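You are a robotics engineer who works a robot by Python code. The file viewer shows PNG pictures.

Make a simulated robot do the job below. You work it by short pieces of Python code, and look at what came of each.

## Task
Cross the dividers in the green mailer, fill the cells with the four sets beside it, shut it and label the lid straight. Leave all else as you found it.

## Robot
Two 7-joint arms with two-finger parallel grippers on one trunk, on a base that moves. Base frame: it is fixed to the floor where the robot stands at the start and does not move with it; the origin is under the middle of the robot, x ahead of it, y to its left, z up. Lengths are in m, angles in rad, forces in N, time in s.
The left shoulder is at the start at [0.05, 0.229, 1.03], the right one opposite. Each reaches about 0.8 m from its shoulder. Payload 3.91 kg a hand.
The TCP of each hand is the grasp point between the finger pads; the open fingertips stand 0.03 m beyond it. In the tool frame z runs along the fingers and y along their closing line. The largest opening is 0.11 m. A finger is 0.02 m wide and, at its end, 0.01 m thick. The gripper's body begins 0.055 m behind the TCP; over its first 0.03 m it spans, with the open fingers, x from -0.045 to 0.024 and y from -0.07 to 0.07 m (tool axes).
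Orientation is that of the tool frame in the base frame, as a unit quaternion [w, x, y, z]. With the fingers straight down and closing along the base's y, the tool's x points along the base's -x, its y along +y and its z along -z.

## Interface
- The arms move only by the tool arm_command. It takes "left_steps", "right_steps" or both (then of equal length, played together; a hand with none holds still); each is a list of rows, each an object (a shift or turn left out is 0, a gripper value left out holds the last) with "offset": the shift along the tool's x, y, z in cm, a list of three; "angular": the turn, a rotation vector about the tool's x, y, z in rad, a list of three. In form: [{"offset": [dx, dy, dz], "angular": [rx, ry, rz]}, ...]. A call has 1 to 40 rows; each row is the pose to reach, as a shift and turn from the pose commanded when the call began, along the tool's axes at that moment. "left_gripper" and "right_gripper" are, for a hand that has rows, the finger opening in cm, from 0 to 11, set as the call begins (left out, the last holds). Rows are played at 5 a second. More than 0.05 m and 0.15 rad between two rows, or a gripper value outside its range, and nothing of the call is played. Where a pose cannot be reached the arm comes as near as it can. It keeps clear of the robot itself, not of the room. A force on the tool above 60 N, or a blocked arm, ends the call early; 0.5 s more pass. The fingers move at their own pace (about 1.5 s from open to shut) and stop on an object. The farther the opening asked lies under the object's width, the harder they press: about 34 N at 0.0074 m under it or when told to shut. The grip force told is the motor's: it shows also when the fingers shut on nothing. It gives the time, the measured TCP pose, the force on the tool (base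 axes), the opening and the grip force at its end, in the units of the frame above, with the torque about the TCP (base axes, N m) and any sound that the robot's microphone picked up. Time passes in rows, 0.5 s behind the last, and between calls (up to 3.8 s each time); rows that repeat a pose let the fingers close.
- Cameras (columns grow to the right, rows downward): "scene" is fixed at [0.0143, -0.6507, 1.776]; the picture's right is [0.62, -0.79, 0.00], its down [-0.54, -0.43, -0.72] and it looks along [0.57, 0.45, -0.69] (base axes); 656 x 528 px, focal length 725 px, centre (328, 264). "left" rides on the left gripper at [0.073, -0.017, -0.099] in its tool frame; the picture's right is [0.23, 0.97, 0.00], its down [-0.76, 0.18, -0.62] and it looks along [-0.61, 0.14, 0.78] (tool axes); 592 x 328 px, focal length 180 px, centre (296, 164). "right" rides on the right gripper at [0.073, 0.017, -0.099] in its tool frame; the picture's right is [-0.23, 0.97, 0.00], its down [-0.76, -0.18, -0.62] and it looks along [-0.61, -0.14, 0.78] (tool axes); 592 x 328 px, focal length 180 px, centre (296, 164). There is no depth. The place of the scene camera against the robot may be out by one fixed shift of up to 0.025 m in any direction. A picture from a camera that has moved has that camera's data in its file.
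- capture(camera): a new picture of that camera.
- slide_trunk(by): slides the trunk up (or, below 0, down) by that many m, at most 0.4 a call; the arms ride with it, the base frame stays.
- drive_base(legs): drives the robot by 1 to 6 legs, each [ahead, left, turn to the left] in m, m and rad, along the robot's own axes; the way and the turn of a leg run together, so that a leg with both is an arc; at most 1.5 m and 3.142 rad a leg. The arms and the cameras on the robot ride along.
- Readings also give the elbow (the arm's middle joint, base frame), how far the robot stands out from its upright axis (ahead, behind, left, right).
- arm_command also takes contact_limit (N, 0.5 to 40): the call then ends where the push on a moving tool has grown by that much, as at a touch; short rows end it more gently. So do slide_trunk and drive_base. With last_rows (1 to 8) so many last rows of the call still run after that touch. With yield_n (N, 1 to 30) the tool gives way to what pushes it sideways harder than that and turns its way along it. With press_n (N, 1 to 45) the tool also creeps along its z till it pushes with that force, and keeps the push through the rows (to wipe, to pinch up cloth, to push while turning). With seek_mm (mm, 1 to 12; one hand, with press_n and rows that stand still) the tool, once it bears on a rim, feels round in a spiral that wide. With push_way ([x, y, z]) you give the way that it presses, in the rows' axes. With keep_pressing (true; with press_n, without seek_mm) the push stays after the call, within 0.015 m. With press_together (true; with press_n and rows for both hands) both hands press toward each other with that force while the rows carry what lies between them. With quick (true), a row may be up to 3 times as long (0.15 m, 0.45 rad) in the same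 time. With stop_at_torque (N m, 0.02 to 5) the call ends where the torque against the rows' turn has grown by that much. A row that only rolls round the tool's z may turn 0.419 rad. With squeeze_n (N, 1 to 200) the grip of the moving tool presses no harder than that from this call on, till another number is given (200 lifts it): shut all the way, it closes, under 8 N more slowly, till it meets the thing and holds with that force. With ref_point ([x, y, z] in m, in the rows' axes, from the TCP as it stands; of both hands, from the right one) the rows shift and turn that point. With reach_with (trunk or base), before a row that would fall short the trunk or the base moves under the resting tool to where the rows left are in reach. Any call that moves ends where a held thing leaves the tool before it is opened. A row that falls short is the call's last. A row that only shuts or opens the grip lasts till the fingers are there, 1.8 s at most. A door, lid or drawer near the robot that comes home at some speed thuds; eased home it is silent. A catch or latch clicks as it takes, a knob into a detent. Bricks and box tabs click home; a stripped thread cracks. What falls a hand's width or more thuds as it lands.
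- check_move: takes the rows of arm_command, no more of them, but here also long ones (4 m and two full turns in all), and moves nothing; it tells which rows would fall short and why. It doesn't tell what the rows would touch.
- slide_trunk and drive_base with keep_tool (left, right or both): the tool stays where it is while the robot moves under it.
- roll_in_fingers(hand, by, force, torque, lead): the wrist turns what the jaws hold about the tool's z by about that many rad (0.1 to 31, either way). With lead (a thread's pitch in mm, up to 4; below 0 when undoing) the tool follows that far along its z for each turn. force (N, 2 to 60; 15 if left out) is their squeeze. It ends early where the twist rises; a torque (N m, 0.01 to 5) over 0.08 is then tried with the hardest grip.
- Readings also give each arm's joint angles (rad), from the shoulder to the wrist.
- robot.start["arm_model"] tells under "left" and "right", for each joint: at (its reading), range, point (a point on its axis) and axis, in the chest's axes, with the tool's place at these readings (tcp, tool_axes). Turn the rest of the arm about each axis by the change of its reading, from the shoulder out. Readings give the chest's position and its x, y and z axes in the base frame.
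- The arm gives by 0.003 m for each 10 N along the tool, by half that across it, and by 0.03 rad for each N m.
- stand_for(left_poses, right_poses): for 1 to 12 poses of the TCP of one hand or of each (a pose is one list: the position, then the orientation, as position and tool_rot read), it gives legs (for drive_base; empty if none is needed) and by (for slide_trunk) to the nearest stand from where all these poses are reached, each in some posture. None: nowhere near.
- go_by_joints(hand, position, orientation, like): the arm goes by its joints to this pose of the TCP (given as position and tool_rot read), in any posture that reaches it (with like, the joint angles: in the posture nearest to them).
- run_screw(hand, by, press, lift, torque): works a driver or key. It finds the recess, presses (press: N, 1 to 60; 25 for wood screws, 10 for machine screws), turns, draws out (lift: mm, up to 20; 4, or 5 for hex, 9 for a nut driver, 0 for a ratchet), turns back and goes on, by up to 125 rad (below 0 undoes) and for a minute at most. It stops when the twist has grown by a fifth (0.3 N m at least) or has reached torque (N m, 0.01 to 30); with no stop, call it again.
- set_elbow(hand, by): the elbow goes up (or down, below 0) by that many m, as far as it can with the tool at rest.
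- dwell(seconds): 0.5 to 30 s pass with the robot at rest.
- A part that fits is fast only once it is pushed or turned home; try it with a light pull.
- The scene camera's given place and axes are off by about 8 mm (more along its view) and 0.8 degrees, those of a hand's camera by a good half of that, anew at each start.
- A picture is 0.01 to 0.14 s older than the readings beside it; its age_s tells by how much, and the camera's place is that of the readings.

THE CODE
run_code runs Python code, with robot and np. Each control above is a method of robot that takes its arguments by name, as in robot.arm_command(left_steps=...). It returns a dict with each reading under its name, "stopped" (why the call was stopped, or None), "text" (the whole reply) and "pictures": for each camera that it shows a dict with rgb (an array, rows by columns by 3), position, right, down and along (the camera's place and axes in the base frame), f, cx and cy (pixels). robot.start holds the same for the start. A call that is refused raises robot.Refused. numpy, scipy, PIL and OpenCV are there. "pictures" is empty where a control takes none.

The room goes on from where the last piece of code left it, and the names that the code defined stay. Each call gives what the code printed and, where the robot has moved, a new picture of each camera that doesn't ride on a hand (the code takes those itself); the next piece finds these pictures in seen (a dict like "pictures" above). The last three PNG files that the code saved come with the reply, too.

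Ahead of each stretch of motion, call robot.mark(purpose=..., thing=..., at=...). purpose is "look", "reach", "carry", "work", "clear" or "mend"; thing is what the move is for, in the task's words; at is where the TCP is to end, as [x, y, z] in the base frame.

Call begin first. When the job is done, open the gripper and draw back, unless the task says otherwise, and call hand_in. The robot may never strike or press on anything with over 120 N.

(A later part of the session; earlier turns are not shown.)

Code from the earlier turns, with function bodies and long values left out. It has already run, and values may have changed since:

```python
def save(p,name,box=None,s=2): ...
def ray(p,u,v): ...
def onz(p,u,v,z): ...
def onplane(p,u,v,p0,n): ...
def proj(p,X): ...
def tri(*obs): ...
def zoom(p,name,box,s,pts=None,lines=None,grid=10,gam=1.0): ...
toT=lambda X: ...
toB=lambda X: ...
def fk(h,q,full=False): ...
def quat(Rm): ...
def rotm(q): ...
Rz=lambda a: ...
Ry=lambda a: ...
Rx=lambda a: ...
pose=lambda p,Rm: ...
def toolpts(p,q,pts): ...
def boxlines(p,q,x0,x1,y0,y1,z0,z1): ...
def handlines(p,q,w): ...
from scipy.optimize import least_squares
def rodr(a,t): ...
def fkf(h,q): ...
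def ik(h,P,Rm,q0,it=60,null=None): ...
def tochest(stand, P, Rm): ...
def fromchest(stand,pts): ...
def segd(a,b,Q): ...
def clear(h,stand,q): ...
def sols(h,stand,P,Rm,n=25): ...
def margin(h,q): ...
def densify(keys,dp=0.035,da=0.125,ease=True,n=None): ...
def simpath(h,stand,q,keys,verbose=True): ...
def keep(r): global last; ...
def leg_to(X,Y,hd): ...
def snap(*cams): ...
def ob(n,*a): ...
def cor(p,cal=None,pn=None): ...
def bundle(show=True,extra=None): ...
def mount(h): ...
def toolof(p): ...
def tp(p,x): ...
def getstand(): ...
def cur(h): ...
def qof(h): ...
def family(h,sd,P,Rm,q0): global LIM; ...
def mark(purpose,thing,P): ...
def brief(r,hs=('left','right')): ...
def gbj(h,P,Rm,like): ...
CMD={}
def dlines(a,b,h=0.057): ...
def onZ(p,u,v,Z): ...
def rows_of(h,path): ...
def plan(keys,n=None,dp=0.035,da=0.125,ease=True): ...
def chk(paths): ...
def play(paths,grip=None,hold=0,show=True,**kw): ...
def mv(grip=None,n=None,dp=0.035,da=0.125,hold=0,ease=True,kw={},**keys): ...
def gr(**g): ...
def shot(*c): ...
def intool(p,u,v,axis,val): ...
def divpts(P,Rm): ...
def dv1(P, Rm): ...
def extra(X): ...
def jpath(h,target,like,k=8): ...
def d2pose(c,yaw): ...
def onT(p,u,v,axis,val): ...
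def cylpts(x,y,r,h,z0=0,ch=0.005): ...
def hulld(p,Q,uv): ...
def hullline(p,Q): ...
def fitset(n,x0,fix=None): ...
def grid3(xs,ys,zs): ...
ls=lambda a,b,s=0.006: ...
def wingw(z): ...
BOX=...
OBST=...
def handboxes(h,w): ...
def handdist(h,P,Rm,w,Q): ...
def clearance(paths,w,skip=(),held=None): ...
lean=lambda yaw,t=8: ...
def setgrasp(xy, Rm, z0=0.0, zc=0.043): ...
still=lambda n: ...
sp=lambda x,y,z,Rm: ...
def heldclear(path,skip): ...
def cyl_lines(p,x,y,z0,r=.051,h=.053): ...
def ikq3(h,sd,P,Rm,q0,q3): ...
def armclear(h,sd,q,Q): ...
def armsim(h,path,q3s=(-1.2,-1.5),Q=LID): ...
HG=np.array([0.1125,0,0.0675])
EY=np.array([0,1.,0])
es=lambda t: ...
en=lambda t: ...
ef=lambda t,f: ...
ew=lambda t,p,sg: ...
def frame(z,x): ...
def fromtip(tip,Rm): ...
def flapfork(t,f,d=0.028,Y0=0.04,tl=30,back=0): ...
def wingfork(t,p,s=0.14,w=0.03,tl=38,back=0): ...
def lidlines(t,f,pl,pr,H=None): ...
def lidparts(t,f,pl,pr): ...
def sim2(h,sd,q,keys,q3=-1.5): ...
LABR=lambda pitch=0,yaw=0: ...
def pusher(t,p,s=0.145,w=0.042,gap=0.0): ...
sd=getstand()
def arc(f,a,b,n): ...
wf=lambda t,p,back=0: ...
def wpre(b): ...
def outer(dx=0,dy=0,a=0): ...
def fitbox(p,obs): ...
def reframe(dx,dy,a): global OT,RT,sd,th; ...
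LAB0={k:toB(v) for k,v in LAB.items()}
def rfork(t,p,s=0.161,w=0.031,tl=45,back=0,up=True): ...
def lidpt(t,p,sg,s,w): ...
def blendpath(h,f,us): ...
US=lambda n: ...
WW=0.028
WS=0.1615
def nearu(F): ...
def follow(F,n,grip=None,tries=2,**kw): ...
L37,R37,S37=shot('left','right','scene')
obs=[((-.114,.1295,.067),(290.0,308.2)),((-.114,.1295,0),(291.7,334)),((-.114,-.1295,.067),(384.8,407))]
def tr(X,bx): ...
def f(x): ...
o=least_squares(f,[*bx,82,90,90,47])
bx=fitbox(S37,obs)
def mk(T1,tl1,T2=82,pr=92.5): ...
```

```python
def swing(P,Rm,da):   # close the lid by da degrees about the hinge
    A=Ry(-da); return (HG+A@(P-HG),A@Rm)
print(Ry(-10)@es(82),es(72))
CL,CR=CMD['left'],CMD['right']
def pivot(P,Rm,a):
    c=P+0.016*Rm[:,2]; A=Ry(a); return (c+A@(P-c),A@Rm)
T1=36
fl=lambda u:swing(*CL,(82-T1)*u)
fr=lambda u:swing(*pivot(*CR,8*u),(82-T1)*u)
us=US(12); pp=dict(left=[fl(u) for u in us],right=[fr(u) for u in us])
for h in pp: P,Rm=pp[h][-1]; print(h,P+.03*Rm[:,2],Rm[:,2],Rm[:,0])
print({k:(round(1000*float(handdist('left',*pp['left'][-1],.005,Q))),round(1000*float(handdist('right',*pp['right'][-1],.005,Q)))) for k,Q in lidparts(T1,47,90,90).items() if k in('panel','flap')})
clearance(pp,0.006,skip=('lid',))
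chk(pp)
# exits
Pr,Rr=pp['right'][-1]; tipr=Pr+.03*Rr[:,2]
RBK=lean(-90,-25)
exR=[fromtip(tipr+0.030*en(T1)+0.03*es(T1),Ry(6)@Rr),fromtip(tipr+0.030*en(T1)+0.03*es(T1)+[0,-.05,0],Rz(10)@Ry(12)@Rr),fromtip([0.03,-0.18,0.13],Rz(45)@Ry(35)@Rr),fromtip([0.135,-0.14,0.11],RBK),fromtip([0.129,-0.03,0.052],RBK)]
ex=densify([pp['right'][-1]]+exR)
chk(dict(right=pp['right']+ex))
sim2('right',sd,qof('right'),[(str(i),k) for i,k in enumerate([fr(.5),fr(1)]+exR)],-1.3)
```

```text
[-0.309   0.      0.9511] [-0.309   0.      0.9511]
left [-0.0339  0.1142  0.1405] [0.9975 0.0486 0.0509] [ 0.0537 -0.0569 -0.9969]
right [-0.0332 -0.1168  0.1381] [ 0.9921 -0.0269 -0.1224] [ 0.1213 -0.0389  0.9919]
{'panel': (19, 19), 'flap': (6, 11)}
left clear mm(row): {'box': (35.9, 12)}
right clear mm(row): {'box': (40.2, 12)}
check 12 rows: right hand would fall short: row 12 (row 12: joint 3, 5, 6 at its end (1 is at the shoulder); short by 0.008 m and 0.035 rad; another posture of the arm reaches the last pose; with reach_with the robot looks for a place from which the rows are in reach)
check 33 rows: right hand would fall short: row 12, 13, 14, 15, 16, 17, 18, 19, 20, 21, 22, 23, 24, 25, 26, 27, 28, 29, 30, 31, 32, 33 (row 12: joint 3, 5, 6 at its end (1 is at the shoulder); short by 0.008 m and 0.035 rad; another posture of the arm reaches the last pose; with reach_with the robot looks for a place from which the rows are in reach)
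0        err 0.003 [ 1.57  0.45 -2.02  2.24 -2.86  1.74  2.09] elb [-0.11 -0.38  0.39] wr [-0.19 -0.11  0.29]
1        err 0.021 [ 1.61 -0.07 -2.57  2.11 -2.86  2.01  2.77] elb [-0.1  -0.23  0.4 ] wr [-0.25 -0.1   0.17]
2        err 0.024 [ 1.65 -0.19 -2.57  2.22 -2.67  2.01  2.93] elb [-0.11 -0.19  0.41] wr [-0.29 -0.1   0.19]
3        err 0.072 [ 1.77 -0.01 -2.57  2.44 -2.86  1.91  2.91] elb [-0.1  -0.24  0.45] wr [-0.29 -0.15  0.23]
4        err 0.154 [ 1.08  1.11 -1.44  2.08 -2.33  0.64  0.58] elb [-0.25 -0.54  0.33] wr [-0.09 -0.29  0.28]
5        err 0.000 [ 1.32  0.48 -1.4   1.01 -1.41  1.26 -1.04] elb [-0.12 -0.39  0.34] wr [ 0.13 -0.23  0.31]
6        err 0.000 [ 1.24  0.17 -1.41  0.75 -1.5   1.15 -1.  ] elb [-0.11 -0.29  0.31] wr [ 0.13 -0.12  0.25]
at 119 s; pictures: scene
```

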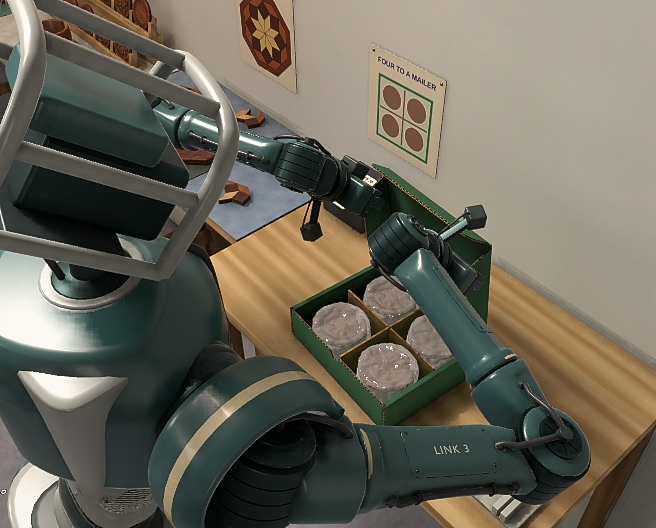

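```python
def tip(k): return k[0]+.03*k[1][:,2]
for T1 in (50,46):
    fl=lambda u:swing(*CL,(82-T1)*u)
    fr=lambda u:swing(*pivot(*CR,7*u),(82-T1)*u)
    us=US(9); pp=dict(left=[fl(u) for u in us],right=[fr(u) for u in us])
    Pr,Rr=pp['right'][-1]; tipr=Pr+.03*Rr[:,2]
    o1=tipr+0.043*en(T1)+0.004*es(T1)
    exR=[fromtip(o1,Ry(8)@Rr),fromtip(o1+[0,-.045,0],Rz(12)@Ry(20)@Rr),fromtip([0.03,-0.175,0.135],Rz(50)@Ry(35)@Rr),fromtip([0.14,-0.14,0.10],RBK),fromtip([0.129,-0.03,0.052],RBK)]
    ex=densify([pp['right'][-1]]+exR)
    print(T1,tipr,Rr[:,2],o1)
    chk(dict(right=pp['right']+ex))
    sim2('right',sd,qof('right'),[(str(i),k) for i,k in enumerate([fr(.5),fr(1)]+exR)],-1.3)
    parts=lidparts(T1,47,90,90); parts['box']=BOX
    fine=densify([pp['right'][-1]]+exR,dp=.012,da=.06)
    for k,Q in parts.items(): print(k,[round(1000*float(handdist('right',P,Rm,.02,Q))) for P,Rm in fine])
```

```text
50 [-0.0117 -0.1168  0.1715] [ 0.9392 -0.0269 -0.3424] [-0.0472 -0.1168  0.1469]
check 29 rows: every row is in reach
0        err 0.000 [ 1.31  0.56 -1.62  2.2  -2.85  1.73  1.72] elb [-0.13 -0.41  0.33] wr [-0.16 -0.11  0.32]
1        err 0.003 [ 1.69  0.25 -2.31  2.24 -2.86  1.82  2.42] elb [-0.1  -0.32  0.43] wr [-0.22 -0.11  0.25]
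2        err 0.000 [ 1.6   0.28 -2.24  2.3  -2.81  1.83  2.38] elb [-0.1  -0.33  0.4 ] wr [-0.24 -0.11  0.25]
3        err 0.003 [ 1.58  0.76 -2.11  2.44 -2.86  1.43  1.91] elb [-0.15 -0.47  0.4 ] wr [-0.21 -0.19  0.29]
4        err 0.000 [ 1.4   1.01 -1.66  2.   -1.97  0.82  0.38] elb [-0.21 -0.52  0.37] wr [-0.06 -0.27  0.32]
5        err 0.000 [ 1.31  0.46 -1.42  0.95 -1.4   1.24 -1.07] elb [-0.12 -0.38  0.33] wr [ 0.14 -0.23  0.3 ]
6        err 0.000 [ 1.24  0.17 -1.42  0.75 -1.49  1.14 -1.  ] elb [-0.11 -0.29  0.31] wr [ 0.13 -0.12  0.25]
panel [28, 44, 57, 61, 62, 63, 63, 66, 68, 69, 69, 68, 66, 62, 58, 53, 49, 46, 44, 43, 43, 42, 40, 37, 35, 34, 34, 34, 35, 37, 37, 37, 35, 32, 28, 23, 18, 13, 10, 6, 3, 2, 0, 0, 0]
flap [17, 28, 35, 36, 35, 32, 30, 31, 32, 33, 34, 35, 36, 37, 37, 38, 41, 44, 46, 48, 50, 53, 57, 62, 68, 76, 84, 93, 102, 110, 117, 123, 127, 129, 127, 125, 123, 120, 118, 117, 117, 117, 111, 107, 105]
wl [181, 184, 186, 187, 194, 207, 221, 234, 242, 246, 250, 253, 256, 259, 262, 264, 267, 269, 272, 272, 272, 272, 272, 271, 270, 268, 266, 265, 263, 261, 258, 256, 253, 250, 244, 237, 228, 218, 207, 195, 182, 168, 155, 144, 139]
wr [8, 9, 10, 11, 7, 5, 9, 18, 23, 26, 28, 29, 31, 32, 34, 35, 36, 37, 37, 38, 38, 38, 37, 36, 35, 34, 34, 34, 35, 37, 37, 37, 35, 32, 28, 23, 18, 13, 14, 18, 23, 15, 16, 23, 26]
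box [90, 80, 74, 71, 71, 71, 72, 73, 74, 74, 74, 74, 74, 74, 74, 74, 74, 74, 74, 73, 73, 72, 71, 69, 67, 65, 62, 58, 55, 51, 47, 43, 39, 35, 29, 23, 18, 14, 10, 6, 3, 2, 0, 0, 0]
46 [-0.0186 -0.1168  0.1626] [ 0.9608 -0.0269 -0.2761] [-0.0523 -0.1168  0.1356]
check 30 rows: right hand would fall short: row 13, 14, 15, 16, 17, 18, 19, 20, 21, 22 (row 13: joint 3, 5 at its end (1 is at the shoulder); short by 0.011 m and 0.052 rad; another posture of the arm reaches the last pose; with reach_with the robot looks for a place from which the rows are in reach)
0        err 0.000 [ 1.38  0.55 -1.73  2.21 -2.86  1.73  1.82] elb [-0.13 -0.41  0.35] wr [-0.17 -0.11  0.31]
1        err 0.002 [ 1.7   0.13 -2.42  2.21 -2.86  1.88  2.56] elb [-0.1  -0.29  0.43] wr [-0.23 -0.11  0.22]
2        err 0.000 [ 1.6   0.18 -2.34  2.27 -2.85  1.89  2.5 ] elb [-0.1 -0.3  0.4] wr [-0.25 -0.11  0.23]
3        err 0.028 [ 1.88  0.43 -2.55  2.45 -2.86  1.42  2.42] elb [-0.12 -0.38  0.48] wr [-0.23 -0.19  0.27]
4        err 0.040 [ 1.52  1.03 -1.84  2.02 -2.02  0.66  0.45] elb [-0.21 -0.53  0.39] wr [-0.06 -0.28  0.31]
5        err 0.000 [ 1.33  0.46 -1.46  0.95 -1.36  1.22 -1.08] elb [-0.12 -0.38  0.34] wr [ 0.14 -0.23  0.3 ]
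6        err 0.000 [ 1.25  0.17 -1.44  0.75 -1.47  1.14 -1.  ] elb [-0.11 -0.29  0.31] wr [ 0.13 -0.12  0.25]
panel [28, 45, 57, 61, 62, 63, 64, 66, 68, 68, 67, 66, 63, 60, 55, 50, 46, 44, 44, 42, 41, 39, 38, 37, 36, 36, 37, 38, 39, 39, 40, 39, 37, 34, 29, 25, 19, 14, 10, 6, 3, 2, 0, 0, 0]
flap [17, 28, 35, 36, 35, 32, 30, 31, 32, 33, 34, 34, 35, 36, 37, 39, 42, 45, 48, 50, 53, 57, 61, 68, 75, 84, 93, 102, 111, 119, 126, 132, 136, 137, 136, 134, 132, 130, 127, 126, 125, 125, 124, 120, 118]
wl [181, 184, 186, 187, 194, 207, 222, 236, 243, 248, 252, 256, 259, 262, 265, 268, 271, 272, 272, 273, 273, 273, 272, 271, 270, 269, 267, 265, 263, 261, 259, 256, 253, 250, 244, 237, 228, 218, 207, 195, 182, 169, 155, 144, 139]
wr [8, 9, 10, 11, 7, 5, 9, 18, 23, 26, 28, 30, 32, 33, 34, 36, 36, 37, 38, 38, 38, 38, 37, 36, 36, 36, 37, 38, 39, 40, 40, 39, 37, 33, 29, 25, 19, 13, 14, 19, 26, 20, 20, 26, 29]
box [74, 70, 62, 59, 59, 59, 60, 61, 62, 63, 64, 65, 66, 67, 68, 69, 70, 71, 72, 72, 72, 72, 71, 70, 68, 65, 62, 59, 55, 51, 47, 43, 39, 35, 30, 24, 19, 14, 10, 6, 3, 2, 0, 0, 0]
at 119 s; pictures: scene
```

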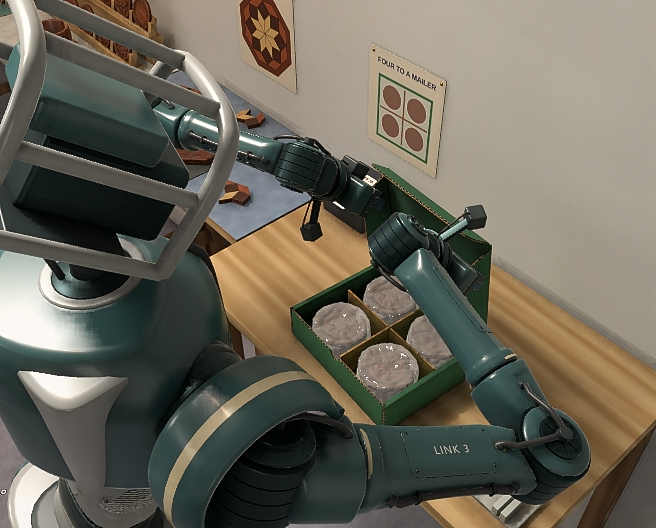

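```python
def RPY(yaw,pitch): return Rz(yaw)@Ry(pitch)@frame(np.array([1.,0,0]),np.array([0,0,1.]))   # camera up, pointing ahead, pitched down
for T1 in (46,44,42):
    fl=lambda u:swing(*CL,(82-T1)*u)
    fr=lambda u:swing(*pivot(*CR,7*u),(82-T1)*u)
    us=US(10); pp=dict(left=[fl(u) for u in us],right=[fr(u) for u in us])
    Pr,Rr=pp['right'][-1]; tipr=Pr+.03*Rr[:,2]
    exR=[fromtip([-0.036,-0.118,0.103],RPY(-1,31)),fromtip([-0.03,-0.16,0.095],RPY(4,38)),fromtip([0.045,-0.175,0.10],RPY(40,55)),fromtip([0.14,-0.14,0.09],RBK),fromtip([0.135,-0.03,0.052],RBK)]
    ex=densify([pp['right'][-1]]+exR)
    print(T1,tipr,Rr[:,2])
    chk(dict(right=pp['right']+ex))
    sim2('right',sd,qof('right'),[(str(i),k) for i,k in enumerate([fr(.5),fr(1)]+exR)],-1.3)
    parts=lidparts(T1,47,90,87); parts['box']=BOX; parts.pop('wl'); parts['rack']=OBST['rack']
    fine=densify([pp['right'][-1]]+exR,dp=.015,da=.08)
    for k,Q in parts.items(): print(k,[round(1000*float(handdist('right',P,Rm,.02,Q))) for P,Rm in fine])
```

```text
46 [-0.0186 -0.1168  0.1626] [ 0.9608 -0.0269 -0.2761]
check 31 rows: right hand would fall short: row 15, 16 (row 15: joint 3, 5 at its end (1 is at the shoulder); short by 0.007 m and 0.07 rad; another posture of the arm reaches the last pose; with reach_with the robot looks for a place from which the rows are in reach)
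0        err 0.000 [ 1.38  0.55 -1.73  2.21 -2.86  1.73  1.82] elb [-0.13 -0.41  0.35] wr [-0.17 -0.11  0.31]
1        err 0.002 [ 1.7   0.13 -2.42  2.21 -2.86  1.88  2.56] elb [-0.1  -0.29  0.43] wr [-0.23 -0.11  0.22]
2        err 0.001 [ 1.55  0.28 -2.3   2.19 -2.86  1.71  2.36] elb [-0.1  -0.33  0.38] wr [-0.22 -0.11  0.22]
3        err 0.014 [ 1.69  0.46 -2.42  2.28 -2.86  1.44  2.31] elb [-0.11 -0.39  0.42] wr [-0.2  -0.17  0.23]
4        err 0.019 [ 1.46  0.94 -1.84  1.94 -2.14  0.73  0.65] elb [-0.19 -0.51  0.38] wr [-0.05 -0.26  0.28]
5        err 0.000 [ 1.31  0.45 -1.43  0.94 -1.39  1.22 -1.09] elb [-0.12 -0.38  0.33] wr [ 0.14 -0.23  0.29]
6        err 0.000 [ 1.25  0.14 -1.42  0.69 -1.47  1.15 -1.04] elb [-0.11 -0.28  0.31] wr [ 0.13 -0.12  0.25]
panel [29, 48, 63, 55, 49, 50, 56, 57, 58, 60, 55, 49, 43, 38, 36, 35, 36, 38, 35, 33, 31, 30, 31, 31, 31, 30, 28, 25, 20, 14, 9, 6, 5, 4, 3, 2]
flap [21, 28, 23, 17, 21, 36, 42, 41, 39, 38, 39, 40, 44, 48, 51, 55, 61, 68, 76, 85, 95, 105, 114, 123, 130, 136, 139, 138, 135, 132, 129, 127, 128, 128, 125, 124]
wr [5, 6, 9, 16, 17, 17, 23, 21, 16, 12, 11, 16, 21, 26, 30, 33, 35, 35, 34, 33, 31, 30, 30, 31, 31, 30, 28, 24, 20, 14, 12, 19, 25, 20, 27, 31]
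box [70, 54, 38, 28, 25, 22, 22, 25, 27, 30, 34, 37, 40, 42, 44, 45, 45, 44, 43, 41, 40, 38, 36, 33, 31, 29, 27, 23, 17, 13, 9, 6, 5, 4, 3, 2]
rack [154, 144, 135, 129, 121, 104, 91, 88, 85, 84, 82, 82, 82, 82, 82, 82, 82, 82, 84, 88, 94, 99, 103, 106, 110, 113, 115, 118, 124, 131, 137, 139, 144, 151, 158, 161]
44 [-0.0219 -0.1168  0.158 ] [ 0.9698 -0.0269 -0.2424]
check 31 rows: right hand would fall short: row 15, 16, 17 (row 15: joint 3, 5 at its end (1 is at the shoulder); short by 0.006 m and 0.052 rad; another posture of the arm reaches the last pose; with reach_with the robot looks for a place from which the rows are in reach)
0        err 0.001 [ 1.43  0.53 -1.8   2.22 -2.86  1.73  1.87] elb [-0.12 -0.4   0.36] wr [-0.18 -0.11  0.31]
1        err 0.002 [ 1.69  0.08 -2.46  2.2  -2.86  1.92  2.62] elb [-0.1  -0.27  0.43] wr [-0.24 -0.11  0.21]
2        err 0.000 [ 1.55  0.28 -2.3   2.19 -2.86  1.71  2.36] elb [-0.1  -0.33  0.38] wr [-0.22 -0.11  0.22]
3        err 0.014 [ 1.69  0.46 -2.42  2.28 -2.86  1.44  2.31] elb [-0.11 -0.39  0.42] wr [-0.2  -0.17  0.23]
4        err 0.019 [ 1.46  0.94 -1.84  1.94 -2.14  0.73  0.65] elb [-0.19 -0.51  0.38] wr [-0.05 -0.26  0.28]
5        err 0.000 [ 1.31  0.45 -1.43  0.94 -1.39  1.22 -1.09] elb [-0.12 -0.38  0.33] wr [ 0.14 -0.23  0.29]
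6        err 0.000 [ 1.25  0.14 -1.42  0.69 -1.47  1.15 -1.04] elb [-0.11 -0.28  0.31] wr [ 0.13 -0.12  0.25]
panel [28, 45, 58, 54, 48, 48, 55, 57, 59, 55, 49, 43, 38, 34, 33, 34, 36, 38, 35, 33, 31, 31, 31, 31, 32, 31, 29, 25, 20, 14, 9, 6, 5, 4, 3, 2]
flap [19, 29, 22, 16, 20, 31, 33, 32, 32, 32, 34, 37, 42, 46, 50, 55, 62, 69, 78, 88, 98, 108, 118, 127, 134, 140, 143, 142, 139, 136, 134, 132, 132, 132, 131, 130]
wr [5, 6, 7, 12, 14, 13, 19, 18, 14, 10, 11, 17, 22, 26, 30, 33, 35, 35, 34, 33, 31, 31, 31, 31, 32, 31, 29, 25, 20, 14, 12, 19, 28, 22, 28, 32]
box [63, 53, 38, 29, 25, 22, 22, 24, 27, 30, 33, 37, 39, 42, 44, 45, 45, 44, 43, 41, 40, 38, 36, 33, 31, 29, 27, 23, 18, 13, 9, 6, 5, 4, 3, 2]
rack [150, 142, 135, 129, 122, 106, 92, 88, 85, 84, 82, 82, 82, 82, 82, 82, 82, 82, 84, 88, 94, 99, 103, 106, 109, 113, 115, 118, 124, 131, 137, 139, 144, 151, 158, 161]
42 [-0.0249 -0.1168  0.1532] [ 0.9777 -0.0269 -0.2084]
check 32 rows: right hand would fall short: row 16, 17 (row 16: joint 3, 5 at its end (1 is at the shoulder); short by 0.014 m and 0.122 rad; another posture of the arm reaches the last pose; with reach_with the robot looks for a place from which the rows are in reach)
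0        err 0.001 [ 1.47  0.52 -1.86  2.22 -2.86  1.73  1.93] elb [-0.12 -0.4   0.37] wr [-0.18 -0.11  0.3 ]
1        err 0.002 [ 1.68  0.03 -2.5   2.18 -2.86  1.96  2.67] elb [-0.1  -0.26  0.42] wr [-0.24 -0.11  0.2 ]
2        err 0.000 [ 1.55  0.28 -2.3   2.19 -2.86  1.71  2.36] elb [-0.1  -0.33  0.38] wr [-0.22 -0.11  0.22]
3        err 0.014 [ 1.69  0.46 -2.42  2.28 -2.86  1.44  2.31] elb [-0.11 -0.39  0.42] wr [-0.2  -0.17  0.23]
4        err 0.019 [ 1.46  0.94 -1.84  1.94 -2.14  0.73  0.65] elb [-0.19 -0.51  0.38] wr [-0.05 -0.26  0.28]
5        err 0.000 [ 1.31  0.45 -1.43  0.94 -1.39  1.22 -1.09] elb [-0.12 -0.38  0.33] wr [ 0.14 -0.23  0.29]
6        err 0.000 [ 1.25  0.14 -1.42  0.69 -1.47  1.15 -1.04] elb [-0.11 -0.28  0.31] wr [ 0.13 -0.12  0.25]
panel [27, 40, 51, 56, 48, 46, 52, 57, 55, 50, 44, 38, 34, 31, 31, 33, 36, 38, 35, 33, 32, 31, 32, 32, 32, 31, 30, 26, 21, 15, 9, 6, 5, 4, 3, 2]
flap [17, 25, 24, 18, 18, 21, 25, 24, 25, 27, 28, 33, 39, 43, 48, 55, 62, 70, 79, 89, 100, 110, 121, 130, 138, 143, 147, 146, 144, 141, 138, 136, 136, 136, 136, 136]
wr [5, 6, 7, 8, 11, 8, 12, 17, 14, 11, 11, 15, 20, 25, 29, 33, 36, 35, 34, 33, 32, 31, 31, 32, 32, 31, 29, 26, 21, 14, 11, 19, 29, 24, 29, 34]
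box [58, 53, 40, 31, 26, 23, 21, 24, 26, 29, 32, 36, 39, 41, 43, 45, 45, 44, 43, 42, 40, 38, 36, 34, 31, 29, 27, 24, 18, 13, 9, 6, 5, 4, 3, 2]
rack [145, 140, 136, 131, 127, 113, 96, 89, 86, 84, 83, 82, 82, 82, 82, 82, 82, 82, 83, 87, 93, 99, 102, 106, 109, 112, 115, 118, 123, 131, 137, 139, 143, 150, 158, 161]
at 119 s; pictures: scene
```

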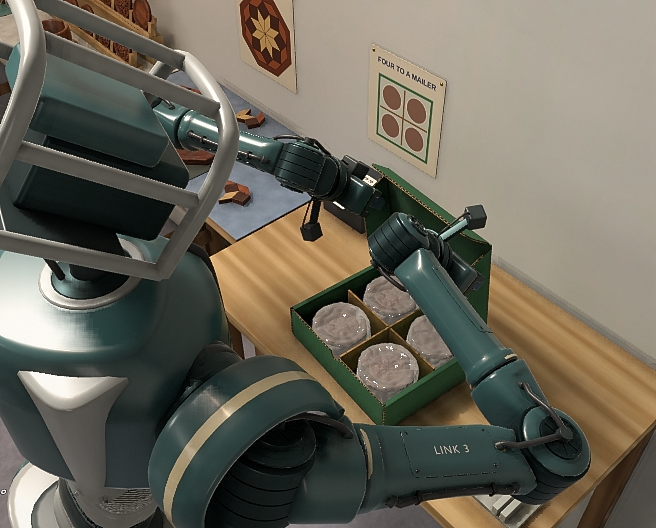

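```python
T1=43
fl=lambda u:swing(*CL,(82-T1)*u)
fr=lambda u:swing(*pivot(*CR,7*u),(82-T1)*u)
us=US(12); pp=dict(left=[fl(u) for u in us],right=[fr(u) for u in us])
exR=[fromtip([-0.036,-0.118,0.103],RPY(-1,32)),fromtip([-0.040,-0.160,0.090],RPY(-3,45)),fromtip([-0.005,-0.185,0.095],RPY(8,60)),fromtip([0.08,-0.178,0.10],RPY(48,70)),fromtip([0.145,-0.13,0.085],RBK),fromtip([0.135,-0.03,0.052],RBK)]
ex=densify([pp['right'][-1]]+exR)
c=chk(dict(right=pp['right']+ex))
parts=lidparts(T1,47,90,87); parts['box']=BOX; parts.pop('wl'); parts['rack']=OBST['rack']
fine=densify([pp['right'][-1]]+exR,dp=.015,da=.08)
for k,Q in parts.items(): print(k,[round(1000*float(handdist('right',P,Rm,.02,Q))) for P,Rm in fine])
if 'every row' in c['text']:
    mark('work','lid of the mailer',pp['left'][-1][0])
    r=play(pp,contact_limit=14)
    L38,R38,S38=shot('left','right','scene')
    zoom(cor(S38),'a.png',(270,130,580,450),3,lines=lidlines(T1,47,90,90)+outer())
    zoom(cor(R38),'b.png',(100,0,500,230),3,lines=lidlines(T1,47,90,90)+outer())
    zoom(cor(L38),'c.png',(100,0,500,230),3,lines=lidlines(T1,47,90,90)+outer(),gam=.7)
```

```text
check 35 rows: every row is in reach
panel [26, 40, 52, 55, 46, 40, 45, 52, 47, 33, 22, 19, 18, 18, 19, 21, 25, 30, 35, 40, 40, 39, 38, 36, 35, 34, 32, 30, 28, 24, 19, 14, 12, 10, 9, 6, 3, 2]
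flap [17, 25, 24, 18, 15, 17, 19, 15, 13, 15, 22, 24, 27, 31, 37, 44, 51, 60, 69, 78, 87, 96, 105, 113, 121, 129, 136, 141, 145, 147, 145, 143, 140, 139, 138, 136, 135, 133]
wr [5, 6, 7, 8, 13, 14, 16, 13, 8, 6, 13, 15, 16, 17, 19, 21, 25, 30, 35, 40, 40, 39, 38, 36, 35, 34, 32, 30, 28, 24, 20, 15, 16, 21, 29, 24, 29, 33]
box [61, 55, 42, 32, 26, 21, 17, 21, 29, 36, 42, 44, 44, 45, 46, 46, 46, 46, 46, 46, 46, 45, 43, 41, 38, 34, 31, 27, 24, 20, 16, 13, 12, 10, 9, 6, 3, 2]
rack [148, 142, 138, 132, 127, 113, 96, 86, 80, 77, 75, 75, 76, 77, 78, 79, 79, 80, 80, 81, 83, 86, 91, 97, 101, 105, 110, 114, 119, 122, 128, 134, 137, 140, 144, 151, 158, 161]
left resync
left dP mm [91.9  1.4 82.3] dR [ 0.003  0.645 -0.002]
right resync
right dP mm [88.1  0.2 81.6] dR [ 0.001  0.53  -0.006]
t 119.7 stopped: stopped in row 2 (left hand): the held thing left the tool; the commanded pose is now the measured one
left P [0.0381 0.1141 0.2422] z [ 0.753  0.048 -0.656] x [-0.654 -0.054 -0.755] F [0.3 1.8 0.5] T [ 0.01  0.   -0.06] w 0.0051 ff 1.3 
    q [ 1.41  0.71 -1.51  2.04  0.61 -1.37  1.38] elb [-0.23  0.38  0.37]
right P [ 0.0355 -0.1158  0.244 ] z [ 0.726 -0.032 -0.687] x [ 0.686 -0.043  0.727] F [ 0.1 -2.2  0.1] T [ 0.01 -0.04  0.  ] w 0.0058 ff 1.2 
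    q [ 1.2   0.53 -1.26  2.04 -2.64  1.73  1.41] elb [-0.14 -0.4   0.31]
  >> left joints allow a turn about the tool's z of: [5.061, -2.793]
  >> right joints allow a turn about the tool's z of: [1.745, -5.236]
  >> stopped in row 2 (left hand): the held thing left the tool; the commanded pose is now the measured one
chestZ 0.4041
at 120 s; pictures: scene, a.png, b.png, c.png
```

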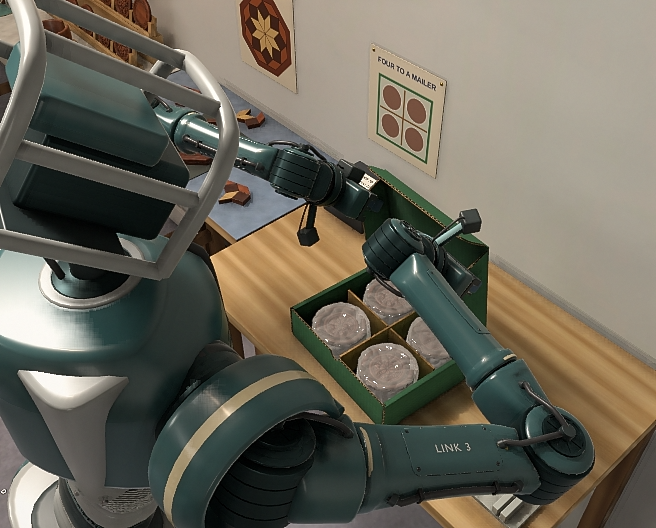

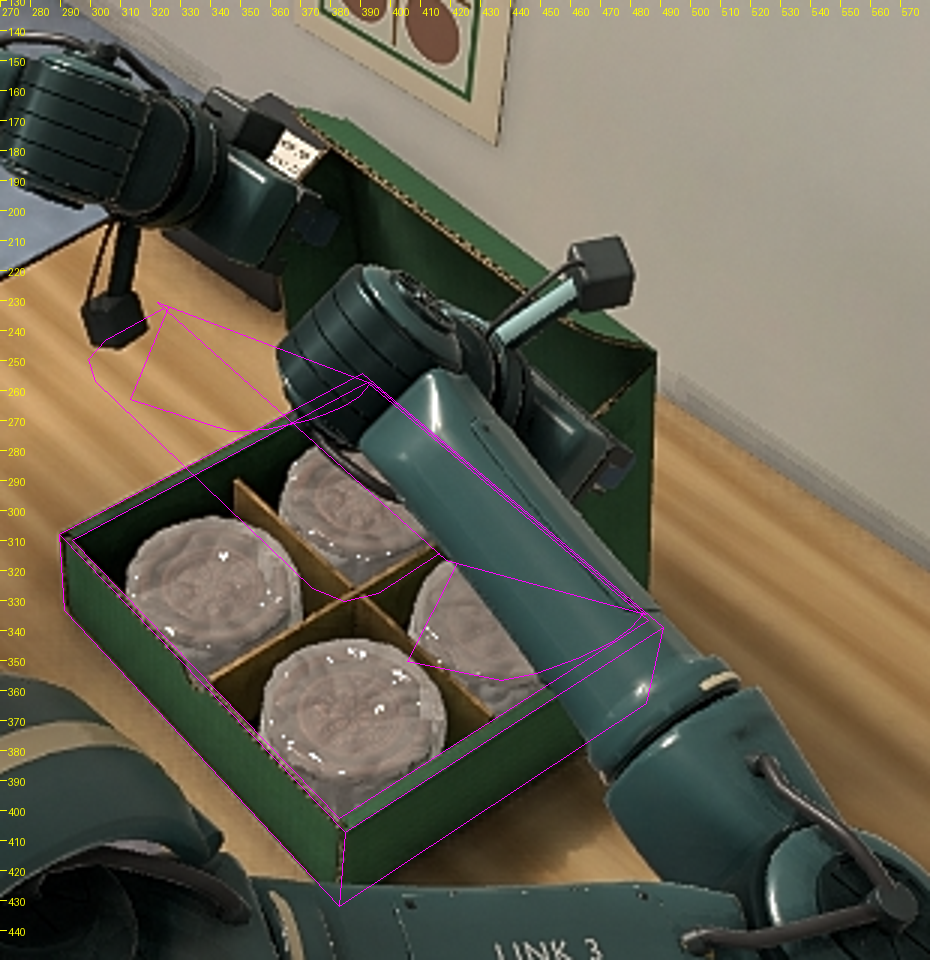

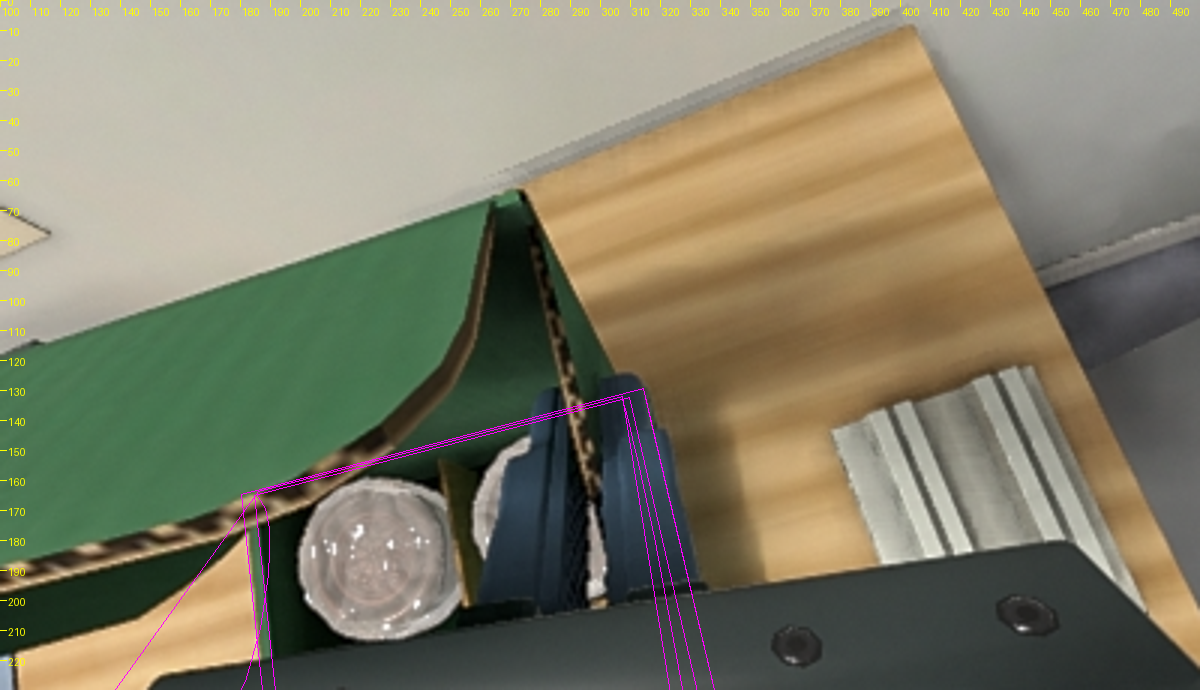

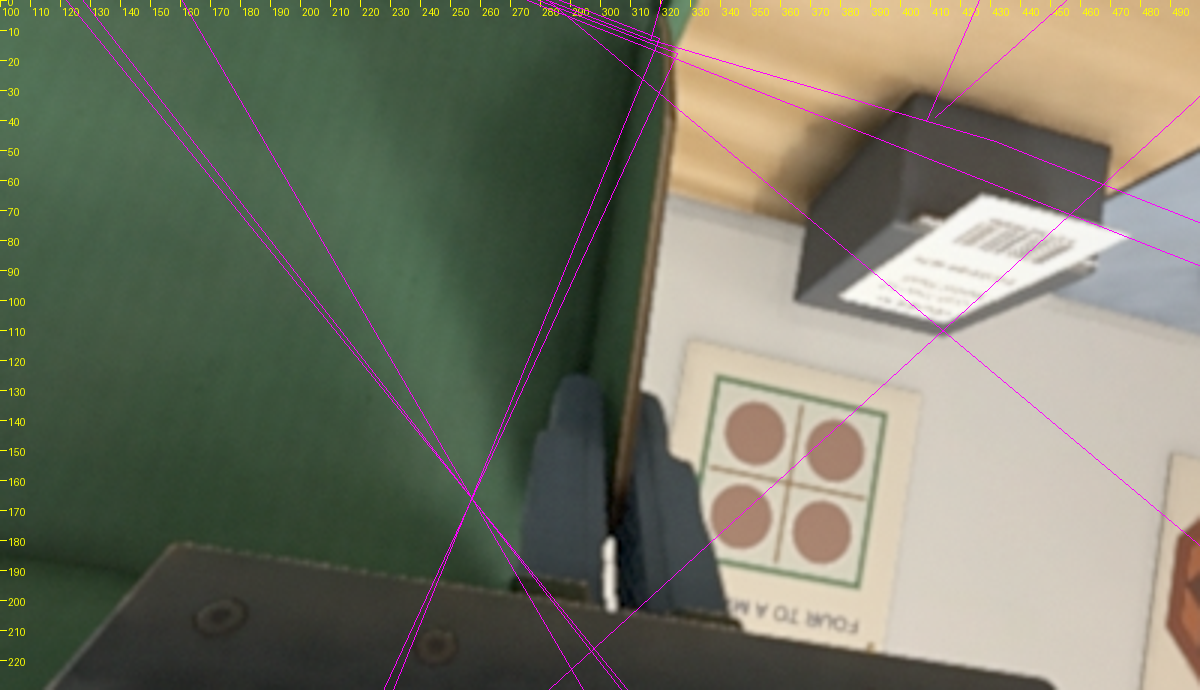

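```python
r=follow(dict(left=fl,right=fr),12,tries=1,contact_limit=14)
L38,R38,S38=shot('left','right','scene')
tn=82-(82-T1)*nearu(dict(left=fl,right=fr)); print(tn)
zoom(cor(S38),'a.png',(270,130,580,450),3,lines=lidlines(tn,47,90,90)+outer())
zoom(cor(R38),'b.png',(100,0,500,230),3,lines=lidlines(tn,47,90,90)+outer())
zoom(cor(L38),'c.png',(100,0,500,230),3,lines=lidlines(tn,47,90,90)+outer(),gam=.7)
```

```text
from u 0.04 rows 12
left start offset mm [1.5 1.4 0.2] deg [ 0.1 -0.5 -0.2]
right start offset mm [-2.2  0.2  2.1] deg [-0.  -0.3 -0.4]
left dP mm [-1.9  0.8  1.5] dR [0.001 0.    0.   ]
right dP mm [-0.6  0.1 -1.7] dR [-0.001 -0.003  0.002]
t 125.2 stopped: None
left P [-0.0558  0.1136  0.1614] z [ 0.996  0.049 -0.071] x [-0.068 -0.056 -0.996] F [1.1 1.4 0.6] T [0.06 0.03 0.01] w 0.0051 ff 0.9 
    q [ 0.99  0.76 -1.87  2.19 -0.71 -1.54  1.89] elb [-0.28  0.39  0.27]
right P [-0.0533 -0.1159  0.1607] z [ 0.975 -0.025 -0.222] x [ 0.221 -0.038  0.974] F [ 1.2 -1.4  0.6] T [ 0.    0.   -0.03] w 0.0058 ff 0.7 
    q [ 1.69  0.05 -2.5   2.19 -2.86  1.94  2.66] elb [-0.1  -0.26  0.42]
  >> left joints allow a turn about the tool's z of: [5.411, -2.094]
  >> right joints allow a turn about the tool's z of: [0.349, -5.76]
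chestZ 0.4036
43.0
at 125 s; pictures: scene, a.png, b.png, c.png
```

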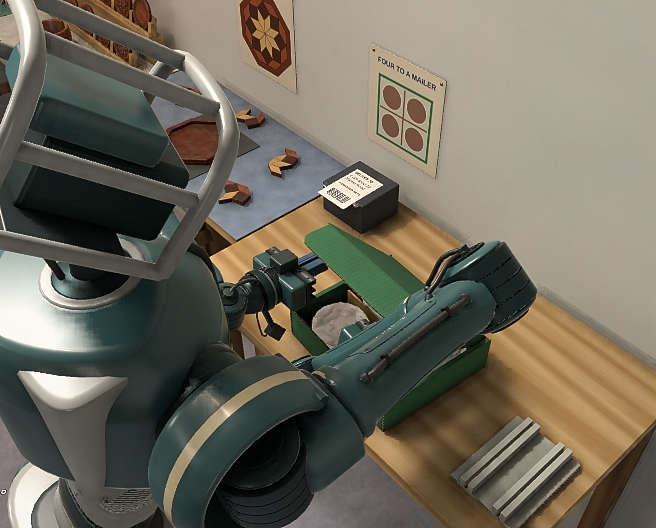

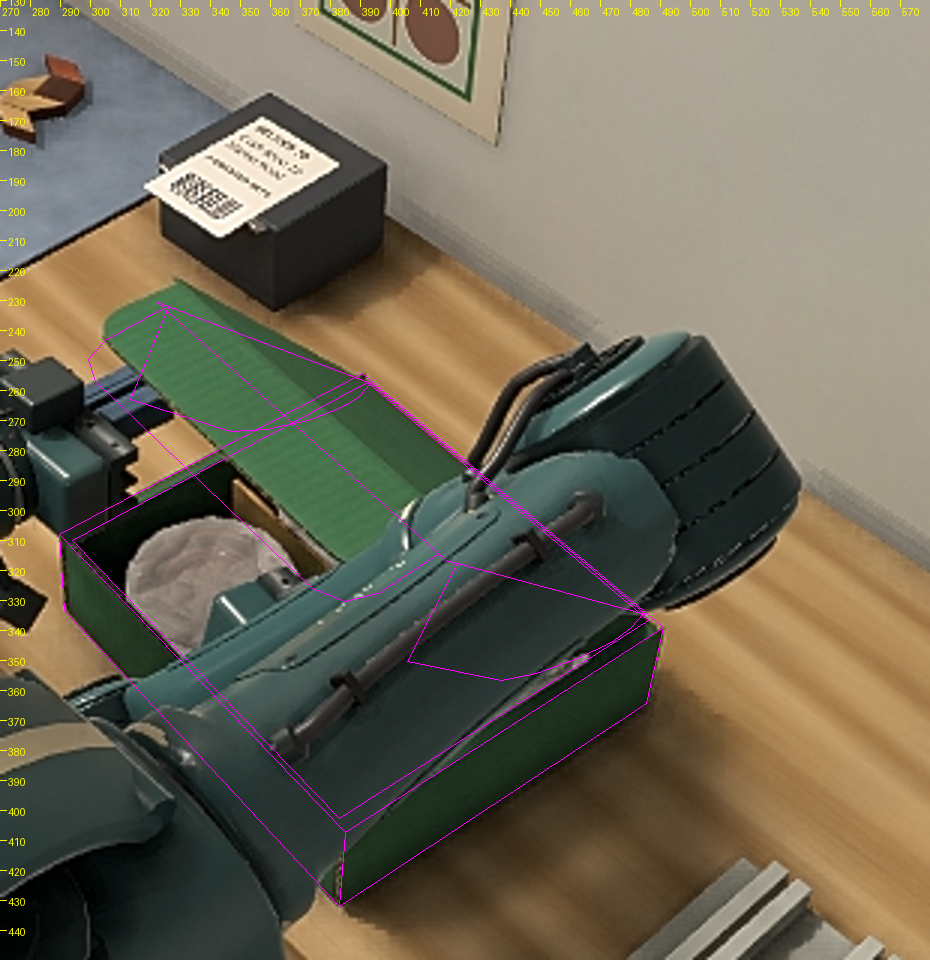

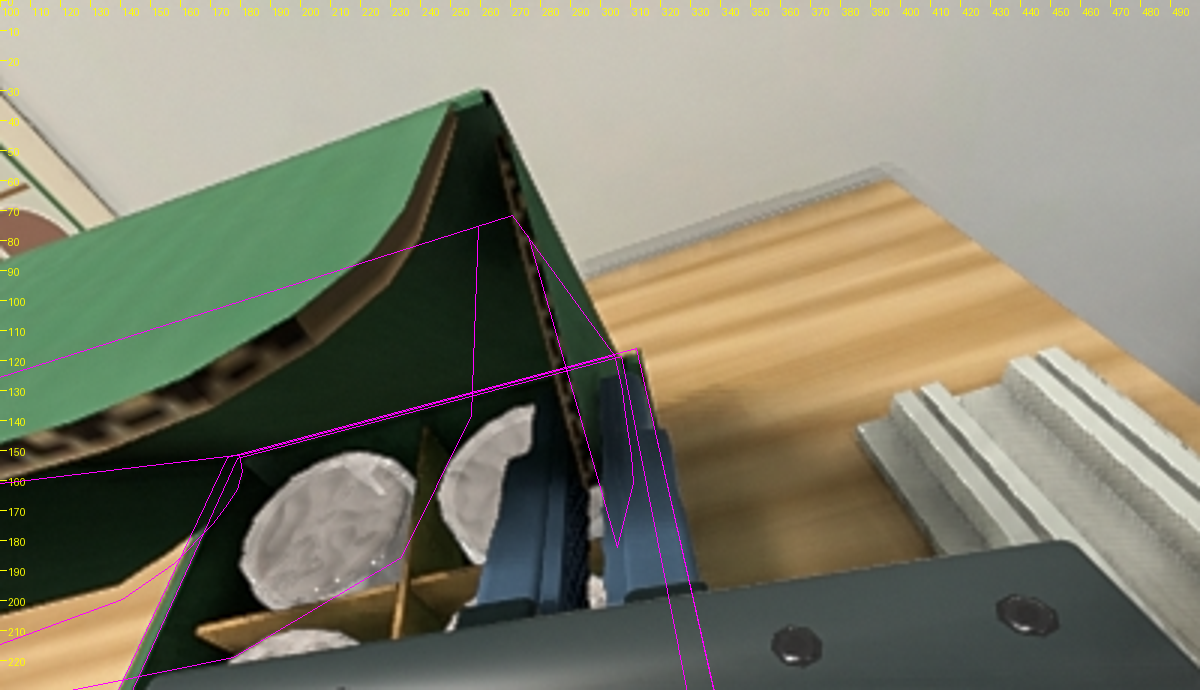

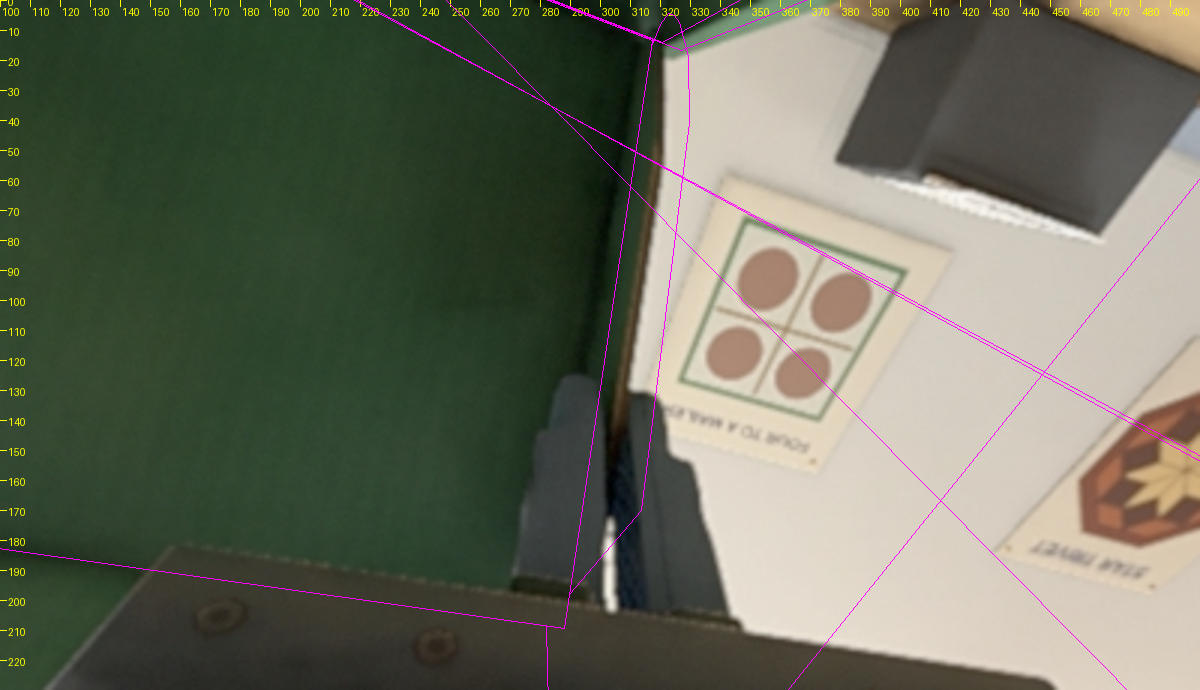

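```python
f=lambda x:np.concatenate([proj(cor(S38),toB(lidpt(x[0],0,1,.222,0)))-(329.5,224),.3*(proj(cor(R38),toB(lidpt(x[0],0,-1,.222,0)))-(262,33))])
o=least_squares(f,[48]); print(o.x,o.fun.round(1)); tn=o.x[0]
zoom(cor(R38),'a.png',(130,110,330,230),6,gam=.55,lines=lidlines(tn,47,92,92))
zoom(L38,'b.png',(280,0,380,190),6,gam=.55)
zoom(R38,'c.png',(260,100,330,200),10,gam=.55)
```

```text
[47.1881] [-1.4 -1.2 -0.1  0.1]
at 125 s; pictures: a.png, b.png, c.png
```

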